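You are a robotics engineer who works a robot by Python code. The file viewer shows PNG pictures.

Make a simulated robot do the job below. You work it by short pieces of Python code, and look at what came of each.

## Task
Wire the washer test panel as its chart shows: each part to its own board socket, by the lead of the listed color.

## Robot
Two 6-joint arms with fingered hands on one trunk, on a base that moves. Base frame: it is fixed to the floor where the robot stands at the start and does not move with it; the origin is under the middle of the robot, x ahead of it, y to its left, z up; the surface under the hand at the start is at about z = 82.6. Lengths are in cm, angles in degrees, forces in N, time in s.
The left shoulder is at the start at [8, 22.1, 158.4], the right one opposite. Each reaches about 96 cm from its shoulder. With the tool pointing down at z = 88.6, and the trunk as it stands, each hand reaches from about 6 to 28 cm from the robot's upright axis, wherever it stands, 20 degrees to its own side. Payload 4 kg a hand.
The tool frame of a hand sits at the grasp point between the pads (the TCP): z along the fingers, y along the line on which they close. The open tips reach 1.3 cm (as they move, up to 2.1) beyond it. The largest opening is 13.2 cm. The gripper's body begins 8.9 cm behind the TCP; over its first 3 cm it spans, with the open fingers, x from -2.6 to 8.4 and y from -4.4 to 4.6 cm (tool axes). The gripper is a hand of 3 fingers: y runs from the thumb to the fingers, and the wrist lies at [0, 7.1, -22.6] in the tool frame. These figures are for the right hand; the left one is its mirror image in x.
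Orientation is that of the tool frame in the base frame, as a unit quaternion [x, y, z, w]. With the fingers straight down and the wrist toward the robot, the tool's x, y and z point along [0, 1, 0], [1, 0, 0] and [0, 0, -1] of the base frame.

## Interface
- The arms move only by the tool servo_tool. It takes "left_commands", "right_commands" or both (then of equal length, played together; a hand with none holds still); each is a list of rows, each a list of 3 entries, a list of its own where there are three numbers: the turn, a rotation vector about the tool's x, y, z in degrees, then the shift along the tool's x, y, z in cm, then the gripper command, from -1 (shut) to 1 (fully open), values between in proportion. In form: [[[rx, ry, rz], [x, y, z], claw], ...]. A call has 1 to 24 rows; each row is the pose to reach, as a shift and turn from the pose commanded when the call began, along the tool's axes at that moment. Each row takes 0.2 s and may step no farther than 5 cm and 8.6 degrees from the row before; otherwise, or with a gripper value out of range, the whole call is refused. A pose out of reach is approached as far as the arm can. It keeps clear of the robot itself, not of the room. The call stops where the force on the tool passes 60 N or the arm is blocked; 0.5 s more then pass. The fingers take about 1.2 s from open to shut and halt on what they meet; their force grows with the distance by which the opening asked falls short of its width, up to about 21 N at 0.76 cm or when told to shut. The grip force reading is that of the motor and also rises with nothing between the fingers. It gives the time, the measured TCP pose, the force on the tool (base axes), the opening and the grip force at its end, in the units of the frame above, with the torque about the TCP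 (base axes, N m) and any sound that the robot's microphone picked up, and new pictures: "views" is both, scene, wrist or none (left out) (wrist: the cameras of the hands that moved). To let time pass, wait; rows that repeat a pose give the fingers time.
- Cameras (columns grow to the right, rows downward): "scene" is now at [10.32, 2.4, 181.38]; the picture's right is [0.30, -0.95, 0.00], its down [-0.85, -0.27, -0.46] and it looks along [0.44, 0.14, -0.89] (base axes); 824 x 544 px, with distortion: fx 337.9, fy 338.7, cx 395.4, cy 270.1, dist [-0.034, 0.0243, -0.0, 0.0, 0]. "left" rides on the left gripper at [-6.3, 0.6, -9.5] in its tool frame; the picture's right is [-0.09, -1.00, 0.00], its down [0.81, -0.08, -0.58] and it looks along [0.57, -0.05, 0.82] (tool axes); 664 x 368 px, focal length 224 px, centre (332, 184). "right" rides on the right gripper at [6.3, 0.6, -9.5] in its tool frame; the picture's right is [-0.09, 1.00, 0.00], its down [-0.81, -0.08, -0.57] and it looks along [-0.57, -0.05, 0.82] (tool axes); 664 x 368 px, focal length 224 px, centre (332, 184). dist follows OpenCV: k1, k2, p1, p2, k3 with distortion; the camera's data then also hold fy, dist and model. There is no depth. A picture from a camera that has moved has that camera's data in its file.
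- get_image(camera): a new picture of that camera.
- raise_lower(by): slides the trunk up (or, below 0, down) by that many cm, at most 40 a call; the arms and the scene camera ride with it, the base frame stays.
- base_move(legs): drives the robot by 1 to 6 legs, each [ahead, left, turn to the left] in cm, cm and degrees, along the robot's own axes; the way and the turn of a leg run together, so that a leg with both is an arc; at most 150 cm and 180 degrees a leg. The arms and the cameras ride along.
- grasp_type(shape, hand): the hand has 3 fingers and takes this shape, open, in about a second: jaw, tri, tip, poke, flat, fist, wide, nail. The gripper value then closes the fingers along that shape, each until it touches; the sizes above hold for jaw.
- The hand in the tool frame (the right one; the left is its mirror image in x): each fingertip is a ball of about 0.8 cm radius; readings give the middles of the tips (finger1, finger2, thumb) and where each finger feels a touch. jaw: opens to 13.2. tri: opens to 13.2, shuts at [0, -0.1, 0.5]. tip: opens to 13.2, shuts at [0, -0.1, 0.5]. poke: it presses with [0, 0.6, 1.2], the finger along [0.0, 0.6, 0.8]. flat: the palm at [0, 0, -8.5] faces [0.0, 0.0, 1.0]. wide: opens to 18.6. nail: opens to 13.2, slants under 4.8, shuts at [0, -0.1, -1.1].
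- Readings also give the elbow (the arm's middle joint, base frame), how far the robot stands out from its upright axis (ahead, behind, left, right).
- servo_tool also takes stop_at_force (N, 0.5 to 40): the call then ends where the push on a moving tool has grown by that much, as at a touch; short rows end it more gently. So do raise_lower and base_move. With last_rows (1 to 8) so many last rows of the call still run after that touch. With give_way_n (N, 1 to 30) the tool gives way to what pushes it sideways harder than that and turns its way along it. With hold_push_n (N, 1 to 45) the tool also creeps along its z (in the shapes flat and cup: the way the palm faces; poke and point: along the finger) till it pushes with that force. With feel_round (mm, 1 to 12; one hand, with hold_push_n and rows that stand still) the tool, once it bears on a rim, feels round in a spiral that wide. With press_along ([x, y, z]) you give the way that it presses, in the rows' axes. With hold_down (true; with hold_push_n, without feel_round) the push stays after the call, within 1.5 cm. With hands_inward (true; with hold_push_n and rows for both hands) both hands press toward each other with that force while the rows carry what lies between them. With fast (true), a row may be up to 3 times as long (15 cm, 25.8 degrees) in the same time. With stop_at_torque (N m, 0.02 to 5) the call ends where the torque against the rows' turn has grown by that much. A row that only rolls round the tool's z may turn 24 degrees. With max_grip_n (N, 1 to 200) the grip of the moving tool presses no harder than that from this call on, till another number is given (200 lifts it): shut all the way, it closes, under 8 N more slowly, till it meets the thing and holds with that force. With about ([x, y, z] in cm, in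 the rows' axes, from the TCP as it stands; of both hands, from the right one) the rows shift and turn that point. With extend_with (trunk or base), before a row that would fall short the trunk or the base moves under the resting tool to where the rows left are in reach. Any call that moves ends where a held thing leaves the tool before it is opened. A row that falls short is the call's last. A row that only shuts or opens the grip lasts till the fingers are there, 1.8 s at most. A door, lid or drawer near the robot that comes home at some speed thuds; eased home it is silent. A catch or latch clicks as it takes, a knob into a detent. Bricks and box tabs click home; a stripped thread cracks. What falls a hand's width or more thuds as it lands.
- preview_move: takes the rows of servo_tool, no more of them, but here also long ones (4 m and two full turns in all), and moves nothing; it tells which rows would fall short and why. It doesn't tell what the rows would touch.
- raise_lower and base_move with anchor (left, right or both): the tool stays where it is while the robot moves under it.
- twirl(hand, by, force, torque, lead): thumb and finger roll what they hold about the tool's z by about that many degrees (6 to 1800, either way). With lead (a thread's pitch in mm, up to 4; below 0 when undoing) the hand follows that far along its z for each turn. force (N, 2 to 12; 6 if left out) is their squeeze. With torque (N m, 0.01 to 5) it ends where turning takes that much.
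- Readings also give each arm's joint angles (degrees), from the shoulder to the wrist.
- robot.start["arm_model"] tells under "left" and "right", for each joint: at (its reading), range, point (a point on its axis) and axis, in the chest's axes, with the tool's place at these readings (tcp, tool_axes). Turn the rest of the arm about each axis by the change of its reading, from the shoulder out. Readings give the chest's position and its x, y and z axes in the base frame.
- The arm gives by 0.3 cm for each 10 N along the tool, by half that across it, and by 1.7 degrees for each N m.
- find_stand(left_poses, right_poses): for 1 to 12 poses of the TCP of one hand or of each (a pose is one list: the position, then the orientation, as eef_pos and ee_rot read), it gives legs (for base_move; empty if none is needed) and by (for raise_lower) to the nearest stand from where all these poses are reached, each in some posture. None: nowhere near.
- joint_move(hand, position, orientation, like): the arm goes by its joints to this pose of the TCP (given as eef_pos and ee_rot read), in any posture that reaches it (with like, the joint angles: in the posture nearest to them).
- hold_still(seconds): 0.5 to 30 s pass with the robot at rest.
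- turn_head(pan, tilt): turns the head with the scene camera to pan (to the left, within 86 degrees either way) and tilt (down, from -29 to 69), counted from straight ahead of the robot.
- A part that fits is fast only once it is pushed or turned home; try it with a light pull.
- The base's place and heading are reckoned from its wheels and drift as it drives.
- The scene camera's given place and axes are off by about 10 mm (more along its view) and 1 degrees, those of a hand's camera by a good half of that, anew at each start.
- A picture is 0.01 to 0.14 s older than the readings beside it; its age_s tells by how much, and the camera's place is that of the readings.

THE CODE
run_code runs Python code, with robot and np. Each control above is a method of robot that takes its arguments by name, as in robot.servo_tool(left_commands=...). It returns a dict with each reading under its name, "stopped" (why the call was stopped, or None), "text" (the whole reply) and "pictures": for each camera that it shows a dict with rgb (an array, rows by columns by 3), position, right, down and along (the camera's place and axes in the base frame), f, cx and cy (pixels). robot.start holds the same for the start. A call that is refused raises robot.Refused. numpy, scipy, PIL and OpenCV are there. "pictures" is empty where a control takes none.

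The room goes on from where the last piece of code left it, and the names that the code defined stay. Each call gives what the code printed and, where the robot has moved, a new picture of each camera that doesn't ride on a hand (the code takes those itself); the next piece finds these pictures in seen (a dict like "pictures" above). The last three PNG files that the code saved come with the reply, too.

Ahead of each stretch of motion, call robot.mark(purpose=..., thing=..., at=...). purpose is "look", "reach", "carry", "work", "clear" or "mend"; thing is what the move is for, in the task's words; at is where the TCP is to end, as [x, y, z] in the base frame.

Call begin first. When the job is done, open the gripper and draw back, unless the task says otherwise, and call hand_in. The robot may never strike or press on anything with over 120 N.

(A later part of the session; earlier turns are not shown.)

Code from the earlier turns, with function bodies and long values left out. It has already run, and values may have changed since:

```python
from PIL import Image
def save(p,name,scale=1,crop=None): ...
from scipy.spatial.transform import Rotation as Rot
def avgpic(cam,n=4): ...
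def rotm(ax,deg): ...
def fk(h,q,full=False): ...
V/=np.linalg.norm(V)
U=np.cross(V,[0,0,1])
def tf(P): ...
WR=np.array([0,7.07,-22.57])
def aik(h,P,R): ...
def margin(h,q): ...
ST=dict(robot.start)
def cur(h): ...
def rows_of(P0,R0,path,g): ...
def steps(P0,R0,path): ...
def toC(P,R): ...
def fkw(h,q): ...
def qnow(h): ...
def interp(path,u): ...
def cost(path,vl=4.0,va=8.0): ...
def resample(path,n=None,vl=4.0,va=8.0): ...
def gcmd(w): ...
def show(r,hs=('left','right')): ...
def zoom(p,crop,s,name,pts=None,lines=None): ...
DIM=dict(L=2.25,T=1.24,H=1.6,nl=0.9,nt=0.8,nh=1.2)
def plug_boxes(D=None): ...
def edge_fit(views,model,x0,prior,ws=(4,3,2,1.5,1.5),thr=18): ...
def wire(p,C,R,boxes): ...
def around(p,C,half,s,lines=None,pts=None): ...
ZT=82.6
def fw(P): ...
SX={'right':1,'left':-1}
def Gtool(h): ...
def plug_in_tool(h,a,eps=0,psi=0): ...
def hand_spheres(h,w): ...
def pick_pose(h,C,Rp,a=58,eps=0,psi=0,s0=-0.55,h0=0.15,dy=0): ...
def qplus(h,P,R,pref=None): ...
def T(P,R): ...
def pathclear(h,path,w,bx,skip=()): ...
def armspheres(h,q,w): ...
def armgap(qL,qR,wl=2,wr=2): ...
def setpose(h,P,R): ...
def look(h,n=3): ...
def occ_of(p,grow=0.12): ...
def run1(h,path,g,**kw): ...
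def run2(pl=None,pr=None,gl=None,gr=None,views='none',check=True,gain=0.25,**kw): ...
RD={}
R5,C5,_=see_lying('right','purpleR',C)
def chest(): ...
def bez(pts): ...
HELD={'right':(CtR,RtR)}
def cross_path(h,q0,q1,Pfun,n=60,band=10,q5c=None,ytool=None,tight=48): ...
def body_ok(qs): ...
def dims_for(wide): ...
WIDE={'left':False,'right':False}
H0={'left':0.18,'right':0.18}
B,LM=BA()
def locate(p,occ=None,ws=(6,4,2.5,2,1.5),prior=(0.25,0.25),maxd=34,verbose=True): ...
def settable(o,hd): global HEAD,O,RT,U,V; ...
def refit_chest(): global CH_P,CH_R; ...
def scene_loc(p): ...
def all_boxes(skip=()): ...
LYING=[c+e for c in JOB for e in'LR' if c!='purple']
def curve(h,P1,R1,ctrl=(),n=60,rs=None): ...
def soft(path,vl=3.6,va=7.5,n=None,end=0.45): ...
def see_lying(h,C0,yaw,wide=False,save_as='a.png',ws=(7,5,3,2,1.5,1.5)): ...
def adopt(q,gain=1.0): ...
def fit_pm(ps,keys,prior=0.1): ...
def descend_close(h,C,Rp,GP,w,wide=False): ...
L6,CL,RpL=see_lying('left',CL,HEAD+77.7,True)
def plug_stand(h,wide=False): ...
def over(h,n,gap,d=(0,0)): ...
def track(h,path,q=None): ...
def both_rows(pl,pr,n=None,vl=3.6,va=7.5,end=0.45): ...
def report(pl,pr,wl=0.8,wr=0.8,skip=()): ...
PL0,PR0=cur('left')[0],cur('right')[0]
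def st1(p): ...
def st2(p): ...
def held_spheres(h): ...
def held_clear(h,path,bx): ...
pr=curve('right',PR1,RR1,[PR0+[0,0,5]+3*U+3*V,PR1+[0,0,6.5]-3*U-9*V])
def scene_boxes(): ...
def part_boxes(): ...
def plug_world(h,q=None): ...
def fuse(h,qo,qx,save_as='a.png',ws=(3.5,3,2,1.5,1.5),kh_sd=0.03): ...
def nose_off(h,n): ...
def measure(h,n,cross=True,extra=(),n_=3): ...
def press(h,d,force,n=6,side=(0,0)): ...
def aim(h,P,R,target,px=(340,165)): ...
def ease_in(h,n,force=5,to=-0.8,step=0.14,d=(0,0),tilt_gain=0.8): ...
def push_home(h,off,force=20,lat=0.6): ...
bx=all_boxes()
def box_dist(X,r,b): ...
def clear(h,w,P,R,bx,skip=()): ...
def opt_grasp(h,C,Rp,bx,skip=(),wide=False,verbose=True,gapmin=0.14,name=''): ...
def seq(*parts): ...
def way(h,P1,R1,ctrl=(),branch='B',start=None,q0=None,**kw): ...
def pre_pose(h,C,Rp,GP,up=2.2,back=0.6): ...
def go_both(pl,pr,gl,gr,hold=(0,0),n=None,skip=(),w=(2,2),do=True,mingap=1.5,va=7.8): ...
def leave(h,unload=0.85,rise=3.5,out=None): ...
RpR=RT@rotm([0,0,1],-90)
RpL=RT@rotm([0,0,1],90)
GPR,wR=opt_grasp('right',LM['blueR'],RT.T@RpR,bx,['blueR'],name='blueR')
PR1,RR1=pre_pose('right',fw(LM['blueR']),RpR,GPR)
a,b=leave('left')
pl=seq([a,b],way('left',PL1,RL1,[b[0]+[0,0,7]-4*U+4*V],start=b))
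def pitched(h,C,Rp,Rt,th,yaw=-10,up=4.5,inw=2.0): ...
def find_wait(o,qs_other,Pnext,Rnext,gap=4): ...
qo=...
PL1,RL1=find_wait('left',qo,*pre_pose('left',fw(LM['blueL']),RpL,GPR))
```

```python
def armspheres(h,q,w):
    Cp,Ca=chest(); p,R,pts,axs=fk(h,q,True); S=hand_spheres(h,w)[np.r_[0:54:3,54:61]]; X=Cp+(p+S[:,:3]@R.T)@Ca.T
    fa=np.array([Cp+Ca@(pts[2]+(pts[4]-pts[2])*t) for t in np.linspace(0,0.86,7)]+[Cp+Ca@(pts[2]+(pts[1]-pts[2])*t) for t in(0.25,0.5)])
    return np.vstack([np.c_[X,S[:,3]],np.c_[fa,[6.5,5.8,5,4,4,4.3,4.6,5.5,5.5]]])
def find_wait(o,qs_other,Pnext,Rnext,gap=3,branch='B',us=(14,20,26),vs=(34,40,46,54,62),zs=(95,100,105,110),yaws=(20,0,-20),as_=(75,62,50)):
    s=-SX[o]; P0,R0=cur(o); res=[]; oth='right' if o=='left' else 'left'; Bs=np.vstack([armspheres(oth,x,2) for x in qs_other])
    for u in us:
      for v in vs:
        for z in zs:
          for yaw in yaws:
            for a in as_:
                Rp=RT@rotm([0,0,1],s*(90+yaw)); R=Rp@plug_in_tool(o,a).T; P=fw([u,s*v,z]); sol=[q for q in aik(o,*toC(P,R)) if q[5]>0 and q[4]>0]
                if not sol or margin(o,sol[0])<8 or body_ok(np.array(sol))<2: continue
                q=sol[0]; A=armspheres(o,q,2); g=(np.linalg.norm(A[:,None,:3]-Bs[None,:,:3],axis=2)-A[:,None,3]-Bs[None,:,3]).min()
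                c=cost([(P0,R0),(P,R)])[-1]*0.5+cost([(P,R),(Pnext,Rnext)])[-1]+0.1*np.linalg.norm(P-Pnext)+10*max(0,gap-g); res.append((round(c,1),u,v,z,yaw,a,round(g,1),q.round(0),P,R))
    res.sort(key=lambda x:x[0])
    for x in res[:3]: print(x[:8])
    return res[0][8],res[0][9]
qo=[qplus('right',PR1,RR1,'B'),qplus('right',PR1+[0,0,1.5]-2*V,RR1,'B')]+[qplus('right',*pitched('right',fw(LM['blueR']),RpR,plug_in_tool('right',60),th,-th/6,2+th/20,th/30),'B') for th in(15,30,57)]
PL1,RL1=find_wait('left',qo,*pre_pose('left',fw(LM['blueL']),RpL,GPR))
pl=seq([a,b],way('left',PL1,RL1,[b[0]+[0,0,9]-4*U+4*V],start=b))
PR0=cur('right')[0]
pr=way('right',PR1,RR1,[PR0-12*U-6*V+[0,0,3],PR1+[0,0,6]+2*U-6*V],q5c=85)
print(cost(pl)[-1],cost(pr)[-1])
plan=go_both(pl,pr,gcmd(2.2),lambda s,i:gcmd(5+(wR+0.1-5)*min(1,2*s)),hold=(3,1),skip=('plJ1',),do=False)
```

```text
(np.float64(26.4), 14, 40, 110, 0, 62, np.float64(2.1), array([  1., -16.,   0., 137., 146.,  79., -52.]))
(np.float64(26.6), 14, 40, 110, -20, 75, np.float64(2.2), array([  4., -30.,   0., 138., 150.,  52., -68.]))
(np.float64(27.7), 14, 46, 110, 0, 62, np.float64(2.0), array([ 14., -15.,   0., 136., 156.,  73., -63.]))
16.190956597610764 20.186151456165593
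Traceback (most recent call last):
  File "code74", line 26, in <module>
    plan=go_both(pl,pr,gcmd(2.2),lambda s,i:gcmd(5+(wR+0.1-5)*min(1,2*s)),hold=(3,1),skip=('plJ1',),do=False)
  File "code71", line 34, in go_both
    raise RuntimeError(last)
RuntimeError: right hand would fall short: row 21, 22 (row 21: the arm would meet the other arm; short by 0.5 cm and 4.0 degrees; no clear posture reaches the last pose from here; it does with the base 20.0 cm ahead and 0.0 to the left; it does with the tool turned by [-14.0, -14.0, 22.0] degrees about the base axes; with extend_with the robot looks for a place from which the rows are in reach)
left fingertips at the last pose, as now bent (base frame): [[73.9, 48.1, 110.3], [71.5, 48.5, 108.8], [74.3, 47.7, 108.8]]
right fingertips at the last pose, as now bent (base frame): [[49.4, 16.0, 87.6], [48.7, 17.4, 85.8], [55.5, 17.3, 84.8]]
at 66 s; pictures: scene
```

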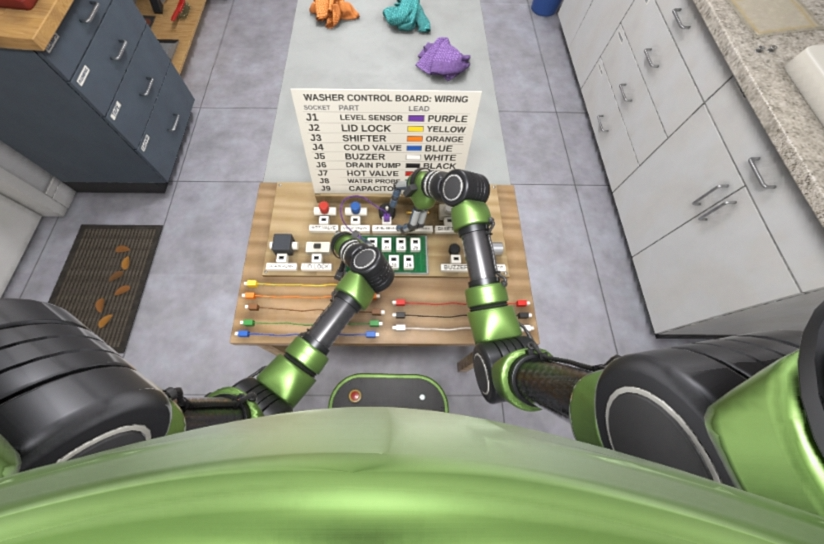

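```python
Pn,Rn=pre_pose('left',fw(LM['blueL']),RpL,GPR)
for gap in(4,6):
    PL1,RL1=find_wait('left',qo,Pn,Rn,gap=gap,us=(6,14,22,30,36),vs=(40,48,56,64,72),zs=(96,104,112,118),yaws=(40,20,0,-20),as_=(80,65,50))
    pl=seq([a,b],way('left',PL1,RL1,[b[0]+[0,0,9]-4*U+4*V],start=b))
    try: plan=go_both(pl,pr,gcmd(2.2),lambda s,i:gcmd(5+(wR+0.1-5)*min(1,2*s)),hold=(3,1),skip=('plJ1',),do=False); break
    except RuntimeError as e: print(str(e)[:160])
```

```text
(np.float64(18.1), 30, 40, 96, 40, 80, np.float64(4.2), array([ -1.,  37.,   0.,  33., 113.,  84.,   7.]))
(np.float64(18.9), 30, 48, 96, 40, 80, np.float64(6.5), array([  7.,  38.,   0.,  31., 110.,  77.,   5.]))
(np.float64(19.1), 36, 48, 96, 40, 50, np.float64(6.4), array([ 11.,  36.,   0.,  52., 137.,  71.,  -3.]))
rows 23 arm gap 2.2 margins 15 4 body 61 23
 clear L ('chart2', (-1.78, 60)) R ('blueR', (0.97, 36)) TCP span max 45.8 end q [ -1.  37.   0.  33. 113.  85.   7.] [-76.  13.   0.  68. 132.  98.  29.]
 fast False max turn 8.3
at 66 s; pictures: scene
```

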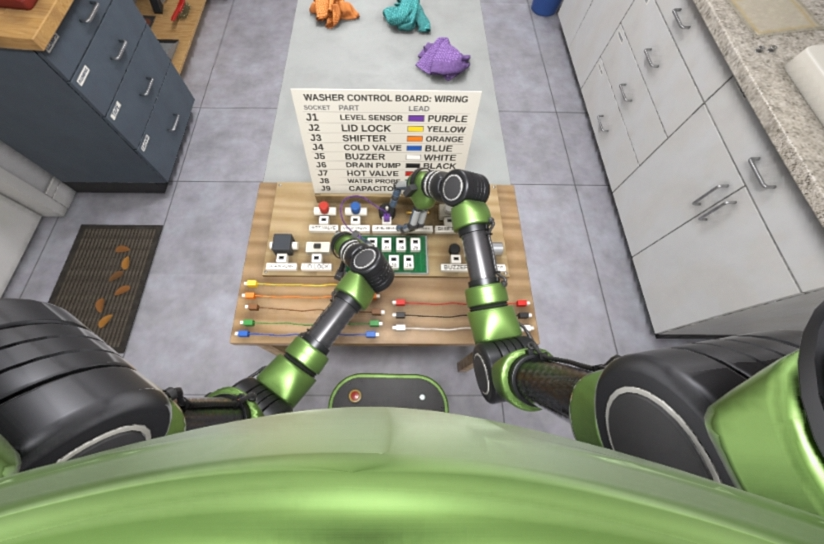

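```python
def find_wait(o,qs_other,Pnext,Rnext,gap=4.5,us=(18,24,30),vs=(42,48,54,60),zs=(95,101,107),yaws=(45,30,15,0),as_=(75,60,45)):
    s=-SX[o]; P0,R0=cur(o); res=[]; oth='right' if o=='left' else 'left'; Bs=np.vstack([armspheres(oth,x,2) for x in qs_other]); ch={k:v for k,v in bx.items() if k.startswith('chart') or k[0]=='P'}
    for u in us:
      for v in vs:
        for z in zs:
          for yaw in yaws:
            for a in as_:
                Rp=RT@rotm([0,0,1],s*(90+yaw)); R=Rp@plug_in_tool(o,a).T; P=fw([u,s*v,z]); sol=[q for q in aik(o,*toC(P,R)) if q[5]>0 and q[4]>0]
                if not sol or margin(o,sol[0])<12 or body_ok(np.array(sol))<2: continue
                q=sol[0]; A=armspheres(o,q,2); g=(np.linalg.norm(A[:,None,:3]-Bs[None,:,:3],axis=2)-A[:,None,3]-Bs[None,:,3]).min()
                cl=clear(o,2,*T(P,R),ch)[0][1][0]
                c=cost([(P0,R0),(P,R)])[-1]*0.5+cost([(P,R),(Pnext,Rnext)])[-1]+0.1*np.linalg.norm(P-Pnext)+10*max(0,gap-g)+10*max(0,6-cl); res.append((round(c,1),u,v,z,yaw,a,round(g,1),cl,q.round(0),P,R))
    res.sort(key=lambda x:x[0])
    for x in res[:3]: print(x[:9])
    return res[0][9],res[0][10]
PL1,RL1=find_wait('left',qo,Pn,Rn)
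a,b=leave('left')
pl=seq([a,b],way('left',PL1,RL1,[b[0]+[0,0,7]-6*U+6*V,PL1-8*U-8*V+[0,0,3]],start=b))
plan=go_both(pl,pr,gcmd(2.2),lambda s,i:gcmd(5+(wR+0.1-5)*min(1,2*s)),hold=(3,1),skip=('plJ1',),do=False)
for P,R in plan['pl'][::2]: print(tf(P),tf(P+R@WR),clear('left',2.2,*T(P,R),bx,('plJ1',))[0])
for P,R in plan['pr'][::2]: print(tf(P),tf(P+R@WR),clear('right',2.2,*T(P,R),bx)[0])
```

```text
(np.float64(18.6), 30, 54, 95, 45, 60, np.float64(5.8), 10.91, array([ 16.,  34.,   0.,  49., 128.,  71.,  -2.]))
(np.float64(19.2), 24, 60, 95, 45, 75, np.float64(5.2), 13.91, array([ 21.,  31.,   0.,  44., 114.,  69.,  -3.]))
(np.float64(19.3), 30, 54, 101, 45, 60, np.float64(4.7), 11.47, array([ 16.,  32.,   0.,  62., 130.,  78., -12.]))
rows 23 arm gap 4.5 margins 22 4 body 44 23
 clear L ('J1', (0.07, 18)) R ('blueR', (0.97, 36)) TCP span max 57.0 end q [ 16.  34.   0.  49. 128.  71.  -3.] [-76.  13.   0.  68. 132.  98.  29.]
 fast False max turn 8.3
[26.39  8.41 87.88] [ 10.98   2.63 104.86] ('J1', (0.04, 18))
[26.39  8.41 87.88] [ 10.98   2.63 104.86] ('J1', (0.04, 18))
[25.31  8.51 91.29] [  9.96   2.72 108.33] ('J1', (3.51, 18))
[23.88 10.83 93.03] [ 10.76   4.67 111.72] ('J1', (5.81, 18))
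[22.71 15.12 94.71] [ 12.56   8.23 114.93] ('lid', (7.96, 18))
[22.11 21.41 96.02] [ 15.55  13.32 117.25] ('Ppump', (8.4, 36))
[22.3  28.86 96.77] [ 19.45  19.2  118.18] ('Ppump', (8.22, 0))
[23.19 36.3  96.98] [ 23.77  24.89 117.69] ('Ppump', (8.87, 0))
[24.71 43.17 96.75] [ 28.28  29.91 116.01] ('Ppump', (12.72, 2))
[26.6  48.57 96.2 ] [ 32.45  33.6  113.56] ('chart4', (11.97, 60))
[28.46 52.08 95.57] [ 35.82  35.75 111.  ] ('chart4', (11.42, 60))
[30. 54. 95.] [ 38.23  36.7  108.87] ('chart3', (10.91, 60))
[30.23 -3.07 94.66] [ 24.13 -15.72 113.69] ('pllevel', (6.32, 36))
[27.65 -4.13 95.17] [ 17.97 -18.33 111.42] ('J4', (7.22, 18))
[24.83 -4.84 95.46] [ 12.18 -20.34 108.07] ('J9', (7.24, 18))
[21.16 -5.16 95.44] [  5.3  -20.2  104.47] ('J9', (7.07, 18))
[14.5  -4.19 94.38] [ -3.71 -15.4  104.49] ('redL', (7.89, 20))
[10.24 -2.54 92.96] [ -7.44 -11.25 106.05] ('redL', (6.48, 18))
[ 7.6  -1.04 91.69] [ -8.04  -7.04 108.4 ] ('blackL', (5.6, 18))
[ 5.2   0.77 90.13] [ -9.14  -1.35 108.82] ('greenR', (4.32, 0))
[ 3.53  2.47 88.62] [ -9.45   5.28 108.19] ('blueR', (2.76, 0))
[ 2.61  3.74 87.45] [ -8.88  11.56 106.58] ('blueR', (1.93, 0))
[ 2.15  4.62 86.6 ] [ -7.75  16.98 104.17] ('greenR', (1.53, 36))
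[ 1.94  5.15 86.08] [ -6.57  21.16 101.27] ('blueR', (1.0, 36))
at 66 s; pictures: scene
```

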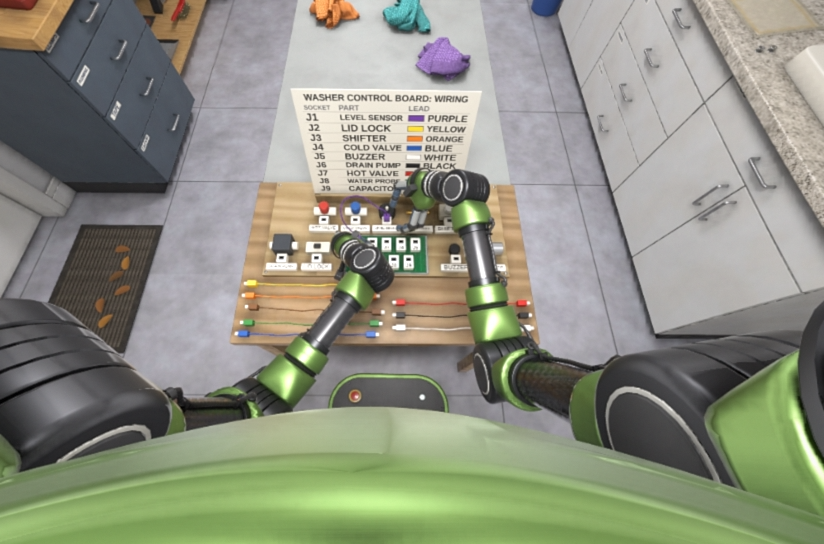

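```python
plan['gl']=[gcmd(1.7)]*6+[gcmd(2.0)]*(len(plan['pl'])-6)
robot.mark(purpose='reach',thing='blue lead',at=list(pick_pose('right',fw(LM['blueR']),RpR,**GPR)[0]))
r=run2(**plan); show(r)
WIDE['left']=False
q=locate(look('right')); adopt(q)
pR,CR,RpR=see_lying('right',fw(LM['blueR']),HEAD-90)
S5=avgpic('scene',4); save(S5,'s.png',5,(280,170,500,300))
save(look('left'),'l.png',1.5)
```

```text
!! pose off left [ 0.11 -0.07 -0.79]
t 71.4 stopped None
left TCP(table) [30.12 53.96 94.21] F [-0.1, -0.8, 0.0] w 2.13 gf 0.0 q [16.3, 34.6, 0.0, 46.3, 127.5, 70.4, -1.2] tips [[-1.18, 1.84, 0.56], [1.21, 1.82, 0.53], [0.01, -1.96, 0.4]]
right TCP(table) [ 1.92  5.14 86.08] F [-0.1, 0.6, -0.5] w 1.95 gf 0.1 q [-76.7, 12.5, 0.0, 68.6, 131.9, 98.0, 29.4] tips [[1.21, 1.82, 0.59], [-1.2, 1.76, 0.5], [0.0, -1.92, 0.36]]
   left joints allow a turn about the tool's z of : [70.0, -40.0]
   right joints allow a turn about the tool's z of : [40.0, -50.0]
located: shift [0. 0. 0.] turn [0. 0. 0.] n 0 med px nan sd [0.25 0.25 0.25]
plug at [ 2.1   3.99 83.02] moved [-0.02  0.2   0.02] yaw -90.2 fit 0.31 103
at 71 s; pictures: scene, a.png, s.png, l.png
```

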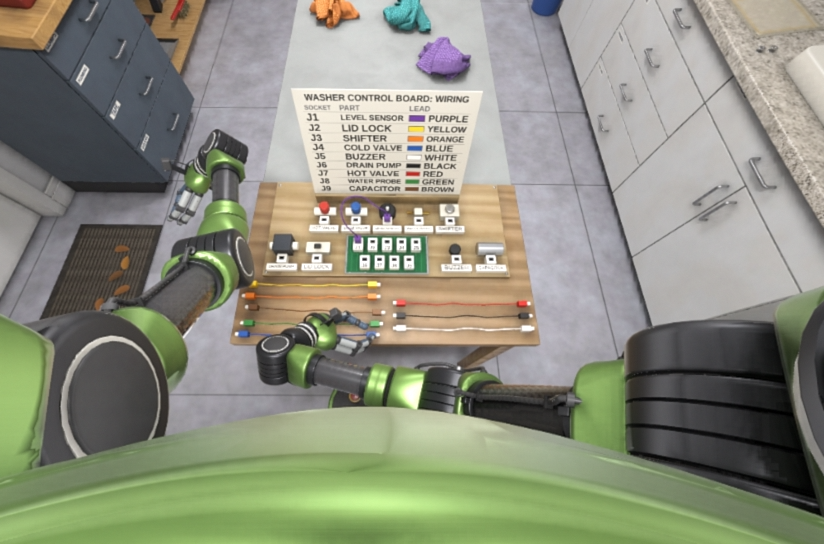

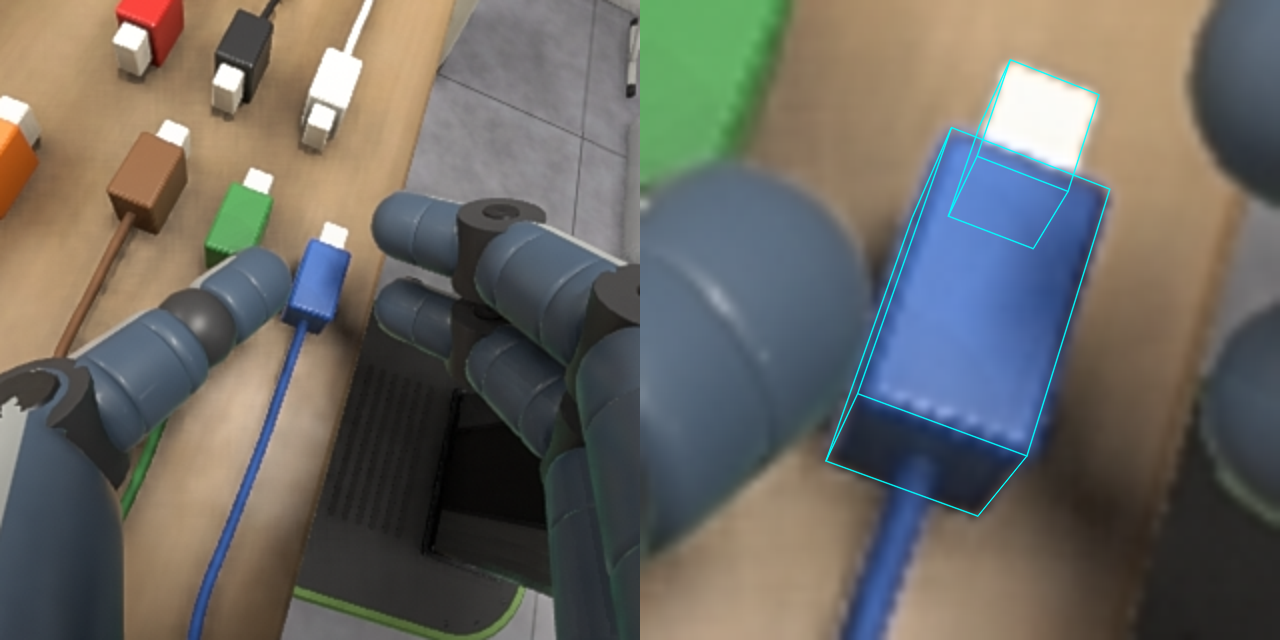

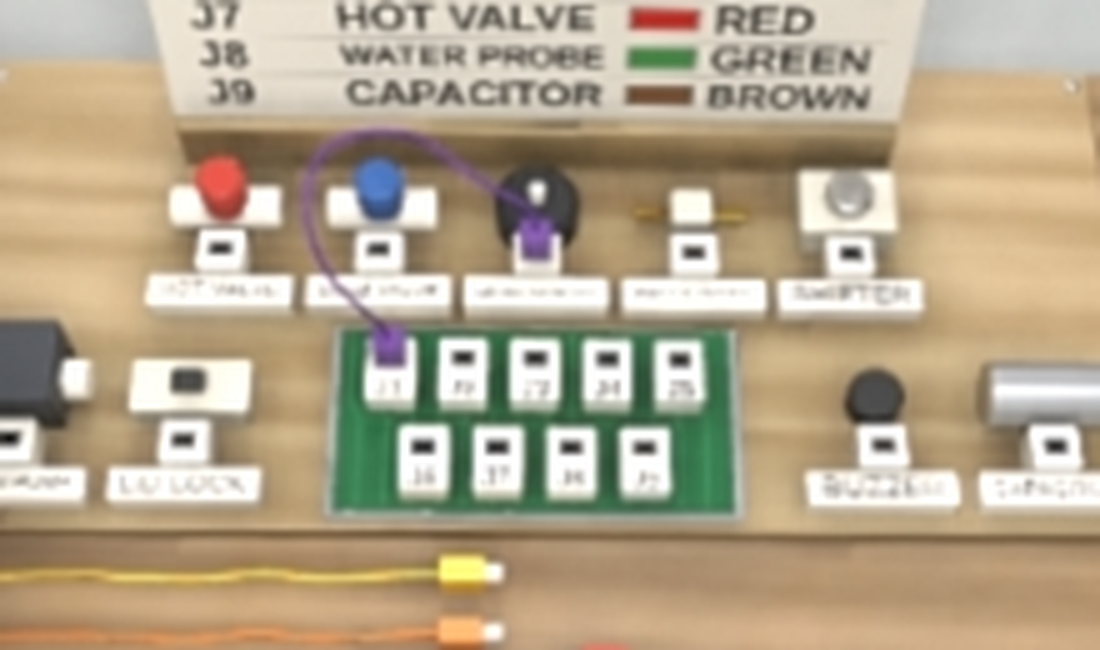

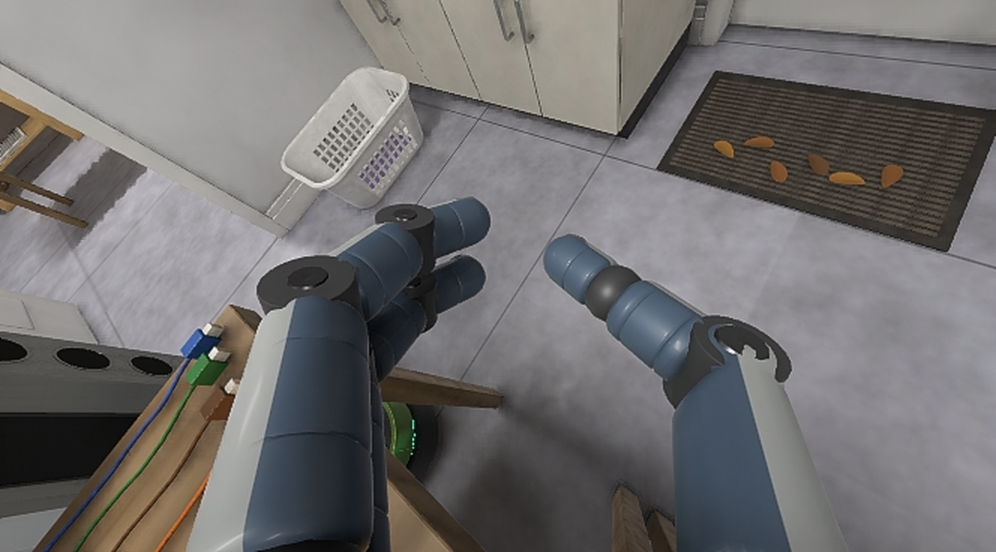

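```python
def locate_plugs(p,names):
    """camera pose from lying plugs whose places are known"""
    P0=np.array(p['position']); occ=occ_of(p,0.05); Rl={n:rotm([0,0,1],HEAD+(90 if n[-1]=='L' else -90)) for n in names}
    def mdl(x,i):
        dR=Rot.from_rotvec(x[3:6],degrees=True).as_matrix(); n=names[i]; C=fw([LM[n][0],LM[n][1],ZT+DIM['H']/2])+np.r_[x[6+3*i:8+3*i],0]
        return P0+dR.T@(C-P0-x[:3]),dR.T@Rl[n]@rotm([0,0,1],x[8+3*i]),plug_boxes()
    x,info=edge_fit([(p,occ)]*len(names),mdl,np.zeros(6+3*len(names)),np.array([0.25]*3+[0.2]*3+[0.06,0.06,1.5]*len(names)),(5,3,2,1.5))
    print('pose by plugs: shift',RT.T@x[:3],'turn',x[3:6],'sd',info['sd'][:3],'fit',round(info['med'],2)); return x
x=locate_plugs(pR,['blueR','greenR','brownR','whiteL','blackL'])
def shift_belief(h,d): P,R=cur(h); setpose(h,P+d,R); ST['_fused_'+h]=ST['t']
shift_belief('right',x[:3])
pR,CR,RpR=see_lying('right',fw(LM['blueR']),HEAD-90,save_as=None)
def descend(h,C,Rp,GP,w,wide=False,skip=()):
    Pg,Rg=pick_pose(h,C,Rp,**GP); S=hand_spheres(h,w); S2_=hand_spheres(h,1.15 if wide else 0.85); Pc=pick_pose(h,C,Rp,**dict(GP,dy=0))[0]
    low=min((Pg+S[[0,36],:3]@Rg.T)[:,2].min(),(Pc+S2_[[0,36],:3]@Rg.T)[:,2].min())-0.8-ZT
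    if low<0.06: Pg=Pg+[0,0,0.06-low]
    print('lowest tip over table',round(low,2),clear(h,w,*T(Pg,Rg),bx,skip)[:3])
    path=resample([cur(h),(Pg+[0,0,1.2]-0.15*Rp[:,0],Rg)],2)+[(Pg+[0,0,z]-0.12*z*Rp[:,0],Rg) for z in(0.75,0.4,0.15,0)]
    r=run1(h,path,gcmd(w+0.08),stop_at_force=3.5); print('down:',(r['stopped'] or '')[:20],r[h+'_contact_force'],'touch',r.get(h+'_touch'))
    p,C,Rp=see_lying(h,C,np.degrees(np.arctan2(Rp[1,0],Rp[0,0])),wide,ws=(4,3,2,1.5)); P,R=cur(h); print('tips in plug frame',((P+p['tips']@R.T-C)@Rp).round(2).tolist())
    return p,C,Rp
pR,CR,RpR=descend('right',CR,RpR,GPR,wR,skip=('blueR',))
```

```text
pose by plugs: shift [-0.32 -0.19 -0.16] turn [-0.66 -1.31  0.14] sd [0.08 0.05 0.05] fit 0.19
plug at [ 1.8   3.88 83.02] moved [-0.31  0.09  0.02] yaw -90.5 fit 0.35 102
lowest tip over table 0.06 [('table', (0.08, 36)), ('greenR', (0.33, 36)), ('brownR', (3.22, 38))]
down:  [0.5, 0.0, 0.2] touch None
plug at [ 1.75  3.91 83.02] moved [-0.05  0.02  0.  ] yaw -90.6 fit 0.25 110
tips in plug frame [[0.88, -1.1, 2.01], [-0.4, -2.07, 0.21], [-1.1, 1.73, 0.12]]
at 73 s; pictures: scene, a.png
```

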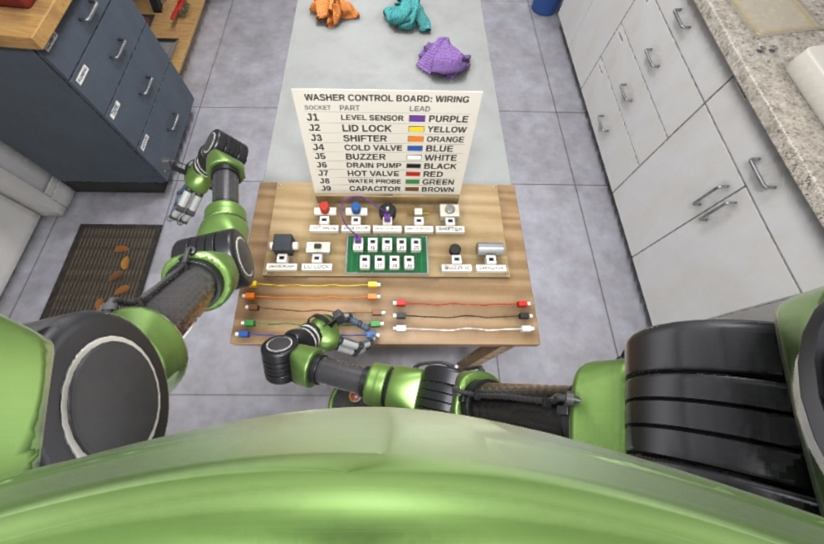

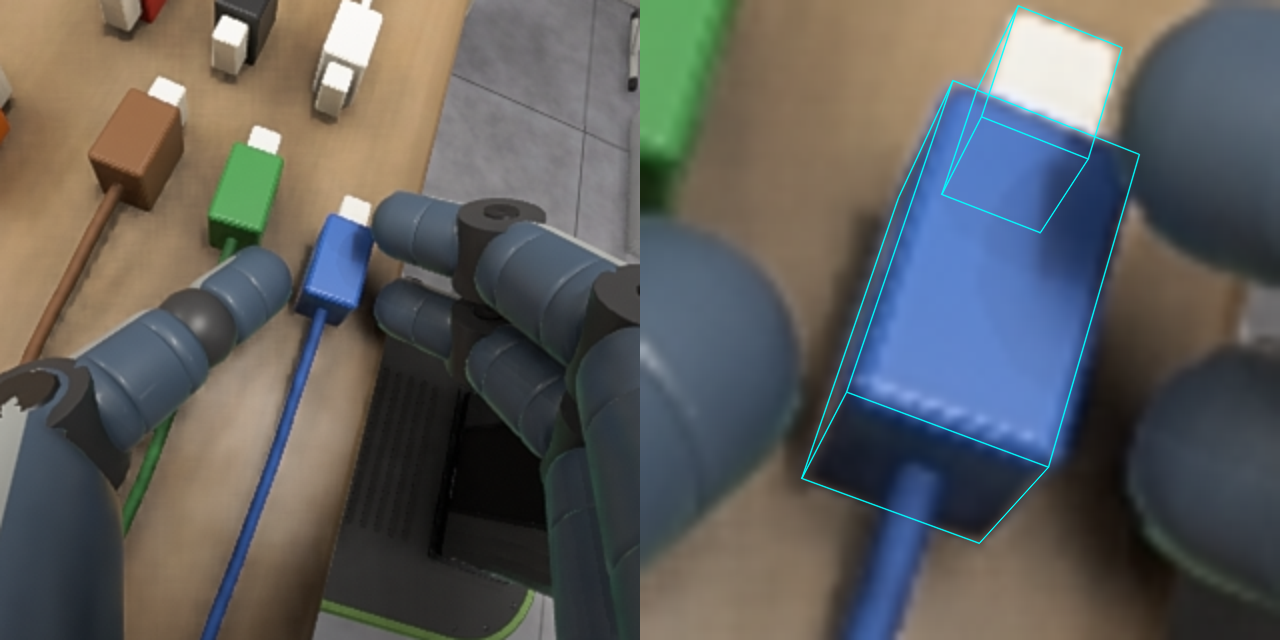

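```python
def depth_fit(p,C,Rp,wide=False):
    yaw=np.degrees(np.arctan2(Rp[1,0],Rp[0,0])); D=dims_for(wide)
    x,info=edge_fit([(p,occ_of(p,0.05))],lambda x,i:(x[:3],rotm([0,0,1],x[3]),plug_boxes(D)),[*C,yaw],np.array([1,1,1,8]),(2.5,2,1.5,1.5))
    return x[2]-C[2],info['sd'][2],x[:3]
print('blue',depth_fit(pR,CR,RpR))
print('purple R at touch',depth_fit(R5,C5,rotm([0,0,1],-15-92.5)),'purple L at touch',depth_fit(L6,CL,rotm([0,0,1],HEAD+76.2),True))
print('reading',tf(RD['right'][0]),'belief',tf(cur('right')[0]),'fk',tf(fkw('right',np.array(ST['right_joint angles']))[0]))
```

```text
blue (np.float64(-0.009154486958180996), np.float64(0.035264370444724615), array([51.78, 16.31, 83.01]))
purple R at touch (np.float64(0.2516069038078683), np.float64(0.05018756359172227), array([ 53.33, -24.28,  83.25])) purple L at touch (np.float64(0.0359541051696084), np.float64(0.039731187276020555), array([61.23,  3.  , 82.89]))
reading [ 2.03  4.83 83.98] belief [ 1.73  4.69 83.91] fk [ 2.    4.76 84.07]
at 73 s; pictures: none, as the robot has not moved
```

```python
def close_on(h,p,C,Rp,wide=False,lift=0.08,s_target=-0.5):
    P,R=cur(h); lo=int(np.argmin(p['tips'][:2,0]*SX[h])); t=(P+p['tips'][[lo,2]]@R.T-C)@Rp; m=t.mean(0)
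    sh=Rp@np.array([np.clip(s_target-m[0],-0.35,0.35),-m[1],0])+[0,0,lift]; wc=dims_for(wide)['T']
    r=run1(h,[(P+sh*0.7,R),(P+sh,R),(P+sh,R)],[gcmd(wc+0.1),gcmd(wc-0.3),-1])
    print('closed: w',r[h+'_gripper_width'],'gf',r[h+'_gripper_force'],'F',r[h+'_contact_force'],'tips',r[h+'_fingertips'],'touch',r.get(h+'_touch'))
    WIDE[h]=wide; H0[h]=0.18; tips=np.array(r[h+'_fingertips']); P,R=cur(h)
    # first guess: the plug squared to the pinch line
    Ct,Rt=R.T@(C-P),R.T@Rp; y=tips[2]-tips[lo]; y/=np.linalg.norm(y); y*=np.sign(y@Rt[:,1]); n=Rt[:,0]-y*(Rt[:,0]@y); n/=np.linalg.norm(n); R2_=np.stack([n,y,np.cross(n,y)],1)
    G=(tips[2]+tips[lo])/2; loc=(G-Ct)@Rt; HELD[h]=(G-R2_@np.array([loc[0],0,H0[h]]),R2_); print('pinch at s %.2f'%loc[0])
    p=look(h); C2,Rw=plug_world(h)
    Image.fromarray(np.hstack([zoom(p,(172,24,492,344),2,None),around(p,C2,40,8,wire(p,C2,Rw,plug_boxes(dims_for(wide))))])).save('a.png'); return r
P,R=cur('right'); sh=RpR@np.array([0.25,0.08,0])
r=run1('right',[(P+sh*min(1,i/2)+[0,0,-0.11*i],R) for i in range(1,6)],gcmd(wR+0.08),stop_at_force=1.8); print(r['stopped'],r['right_contact_force'],r.get('right_touch'))
pR,CR,RpR=see_lying('right',CR,HEAD-90.5,save_as='b.png',ws=(5,4,3,2,1.5)); dz,_,C3=depth_fit(pR,CR,RpR); P,R=cur('right'); print(dz,((P+pR['tips']@R.T-C3)@RpR).round(2).tolist())
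r=close_on('right',pR,C3,RpR)
```

```text
stopped in row 4 (right hand): the force on the tool changed by as much as was asked; the commanded pose now lies on the row's line, as far along as the tool got [-0.9, 0.7, 0.7] [None, None, [-0.14, -2.13, 1.53]]
plug at [ 2.04  3.98 83.02] moved [0.29 0.07 0.  ] yaw -90.0 fit 0.2 109
0.07551706467397423 [[1.03, -1.13, 1.9], [-0.26, -2.1, 0.1], [-0.77, 1.68, -0.07]]
closed: w 1.14 gf 21.1 F [-0.3, -0.5, 3.8] tips [[1.21, 0.55, 0.25], [-1.24, 1.38, 0.51], [-0.01, -0.8, 0.12]] touch [[0.69, 0.14, 1.08], [-0.9, 1.02, 0.37], [-0.35, -0.18, 0.23]]
pinch at s -0.53
at 76 s; pictures: scene, b.png, a.png
```

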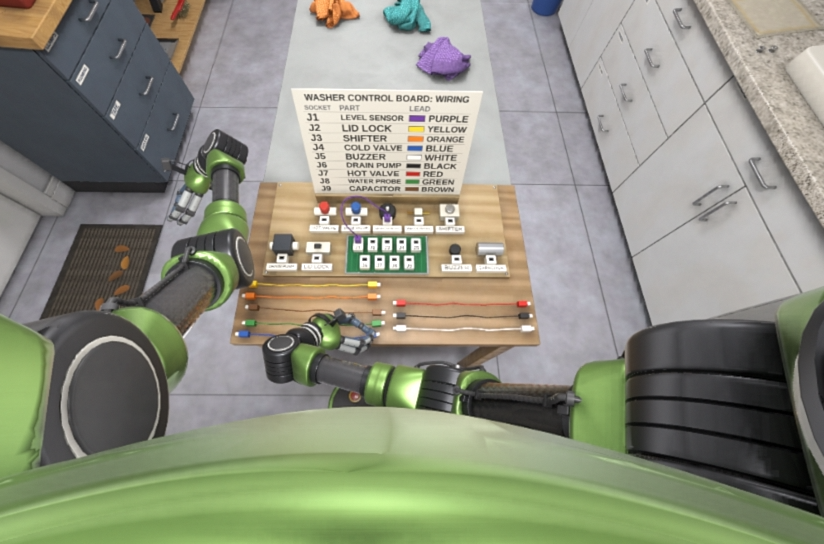

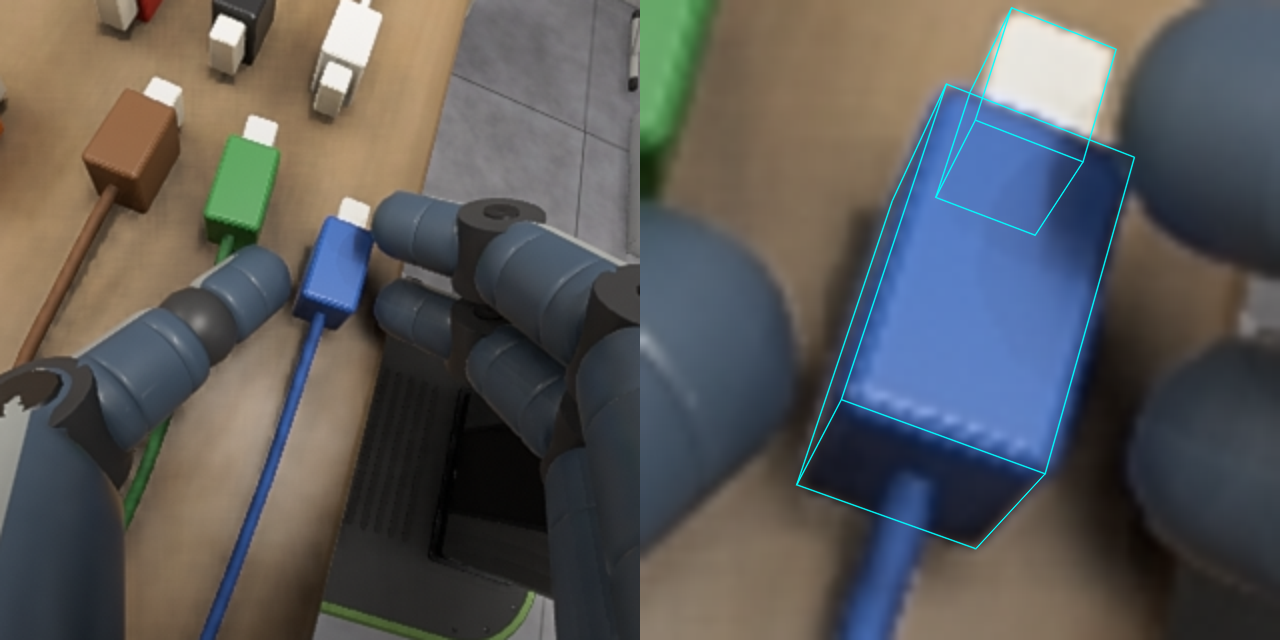

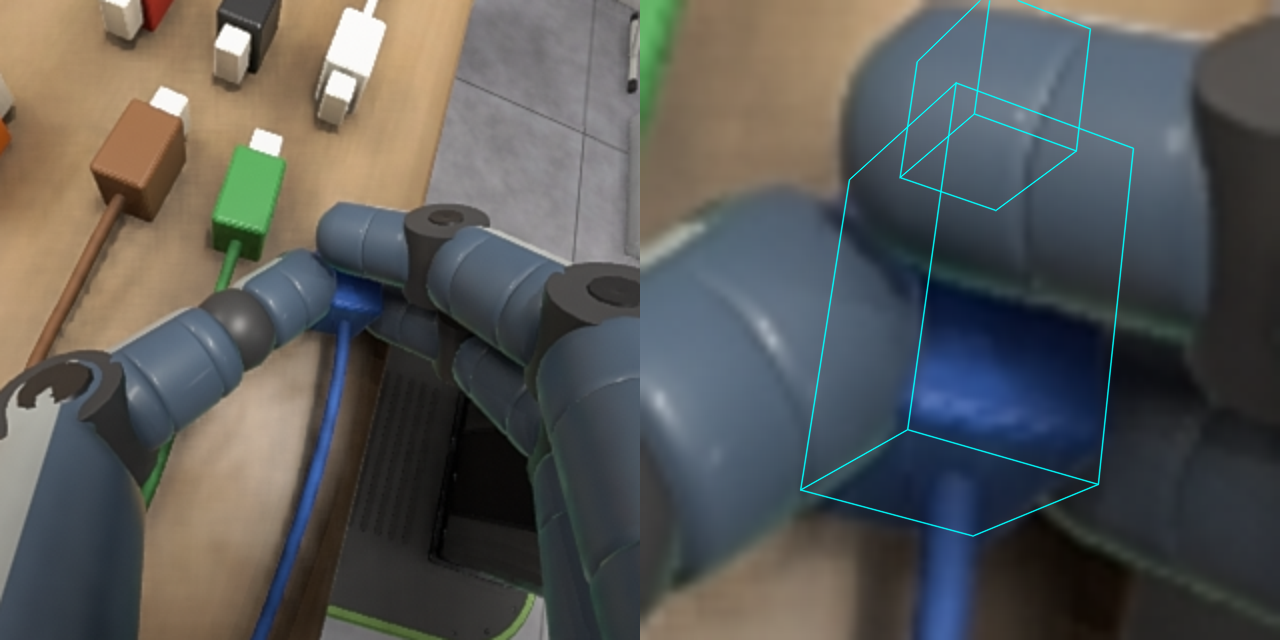

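```python
import inspect
ps=avgpic('scene',3); save(ps,'s.png',1.6)
pr_=look('right'); save(pr_,'r.png',1.6)
for h in('left','right'): print(h,tf(cur(h)[0]),qnow(h).round(0))
print(ST['right_fingertips'],ST.get('right_touch'))
print({k:np.round(v,2) for k,v in LM.items() if 'blue' in k or 'green' in k}); print(tf(plug_world('right')[0])); print('CR',tf(CR),RpR, GPR)
```

```text
left [30.1  54.   94.19] [ 16.  35.   0.  45. 127.  70.  -1.]
right [ 2.22  4.58 84.  ] [-76.  13.   0.  64. 132.  95.  32.]
[[1.21, 0.55, 0.25], [-1.24, 1.38, 0.51], [-0.01, -0.8, 0.12]] [[0.69, 0.14, 1.08], [-0.9, 1.02, 0.37], [-0.35, -0.18, 0.23]]
{'blueL': array([ 2.26, 36.27, 83.01]), 'blueR': array([ 2.11,  3.79, 83.01]), 'greenL': array([ 5.14, 35.4 , 83.01]), 'greenR': array([ 4.89,  2.97, 83.01])}
[ 1.84  4.03 83.26]
CR [ 2.04  3.98 83.02] [[-0.26  0.97  0.  ]
 [-0.97 -0.26  0.  ]
 [ 0.    0.    1.  ]] {'a': np.float64(54.45313489405712), 'eps': np.float64(3.048266224909994), 'psi': np.float64(4.493809909836682), 's0': np.float64(-0.6796799338721299), 'h0': np.float64(0.1486950093468042), 'dy': np.float64(-0.38440925963850053)}
at 76 s; pictures: s.png, r.png
```

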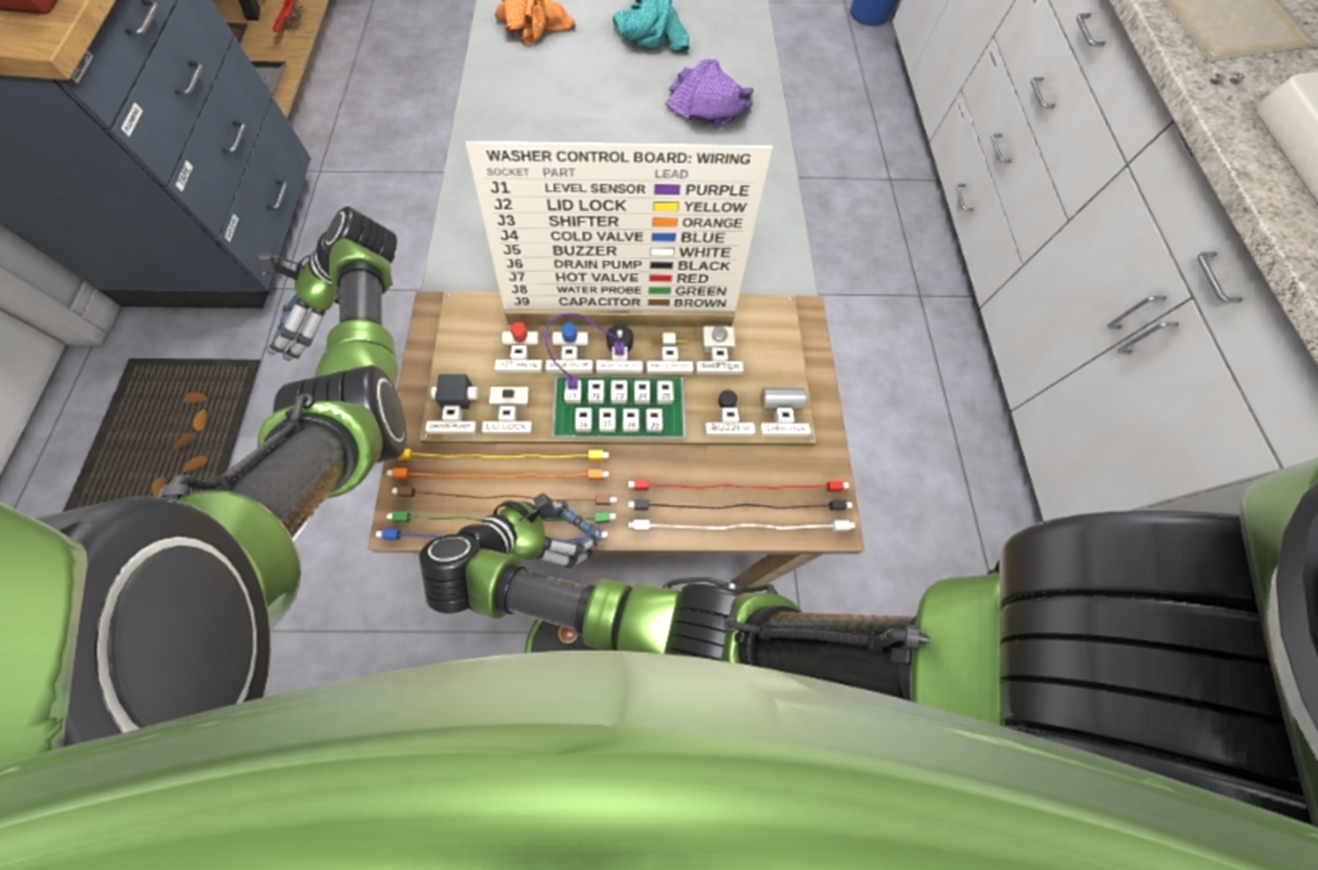

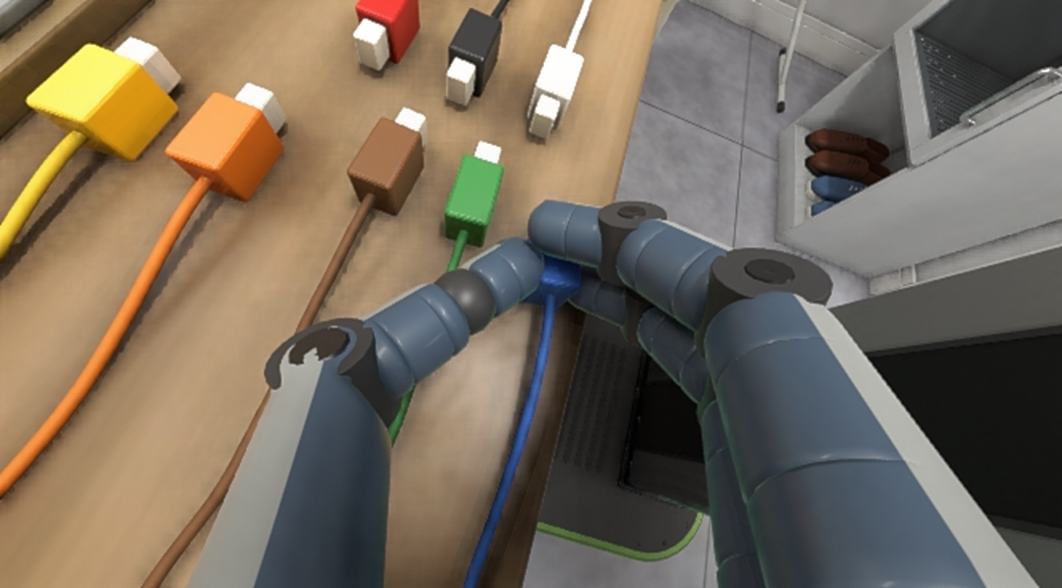

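```python
for n_ in('blueR',):
    if n_ in LYING: LYING.remove(n_)
bx=all_boxes()
h='right'; P0,R0=cur(h); C,Rp=CR,RpR
Rt=R0.T@Rp
P1,R1=pitched(h,C,Rp,Rt,57,-10,4.5,0.0)
print('end',tf(P1),qplus(h,P1,R1,'B').round(0))
pr=curve(h,P1,R1,ctrl=[P0+[0,0,3.0]],rs=lambda s:np.clip((s-0.12)/0.88,0,1))
print('cost',cost(pr)[-1]); print(min(pathclear(h,pr[3:],0.9,bx,('table',)),key=lambda c:c[1]), [c for c in pathclear(h,pr[::6],0.9,bx)])
# left
CLp=LM['blueL']+[0,-3.2,0]; RpL_t=rotm([0,0,1],90)
GPL,wL=opt_grasp('left',CLp,RpL_t,bx,('blueL',),name='blueL')
Pn,Rn=pre_pose('left',fw(CLp),RT@RpL_t,GPL,up=2.6)
print(tf(Pn),qplus('left',Pn,Rn,'B').round(0))
pl=way('left',Pn,Rn,ctrl=[Pn+[0,0,9]+V*3])
print(cost(pl)[-1])
plan=go_both(pl,pr,gcmd(wL+0.1),-1,hold=(4,0),skip=('table','blueL'),w=(wL,0.9),do=False)
print(len(plan['pl']))
```

```text
end [ 2.15  3.38 87.98] [-66. -19.   0. 116. 144.  68.  55.]
cost 7.392954953996295
('greenR', (0.1, 36)) [('greenR', (0.1, 36)), ('greenR', (0.1, 36)), ('greenR', (0.29, 36)), ('greenR', (0.65, 36)), ('greenR', (1.06, 36)), ('greenR', (1.46, 36)), ('greenR', (1.84, 36)), ('greenR', (2.2, 36)), ('greenR', (2.54, 36)), ('greenR', (2.84, 36)), ('greenR', (3.11, 36))]
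blueL a,eps,psi,s0,h0,dy,w [56.    3.   -0.01 -0.45  0.15 -0.    1.6 ] gaps [0.3  0.39] tips s,h [-0.42  0.05 -0.5   0.22] [('greenL', np.float64(1.02)), ('brownL', np.float64(3.65)), ('orangeL', np.float64(7.02))]
[ 2.48 31.94 86.48] [-27. -35.   0. 111. 126.  63.   6.]
9.694000526998117
rows 15 arm gap -0.7 margins 31 19 body 24 126
 clear L ('greenL', (2.24, 36)) R ('greenR', (0.13, 36)) TCP span max 57.5 end q [-27. -35.   0. 111. 126.  63.   6.] [-66. -19.   0. 116. 144.  68.  55.]
 fast False max turn 6.4
Traceback (most recent call last):
  File "code87", line 17, in <module>
    plan=go_both(pl,pr,gcmd(wL+0.1),-1,hold=(4,0),skip=('table','blueL'),w=(wL,0.9),do=False)
  File "code71", line 32, in go_both
    if gap<mingap: raise RuntimeError('arms too close: %s'%[round(armgap(a,b,*w),1) for a,b in zip(ql,qr)])
                   ^^^^^^^^^^^^^^^^^^^^^^^^^^^^^^^^^^^^^^^^^^^^^^^^^^^^^^^^^^^^^^^^^^^^^^^^^^^^^^^^^^^^^^^^
RuntimeError: arms too close: [np.float64(10.3), np.float64(9.8), np.float64(9.4), np.float64(9.1), np.float64(4.9), np.float64(1.3), np.float64(-0.7), np.float64(-0.4), np.float64(1.6), np.float64(3.7), np.float64(5.1), np.float64(3.6), np.float64(1.8), np.float64(2.0), np.float64(3.1)]
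at 76 s; pictures: scene
```

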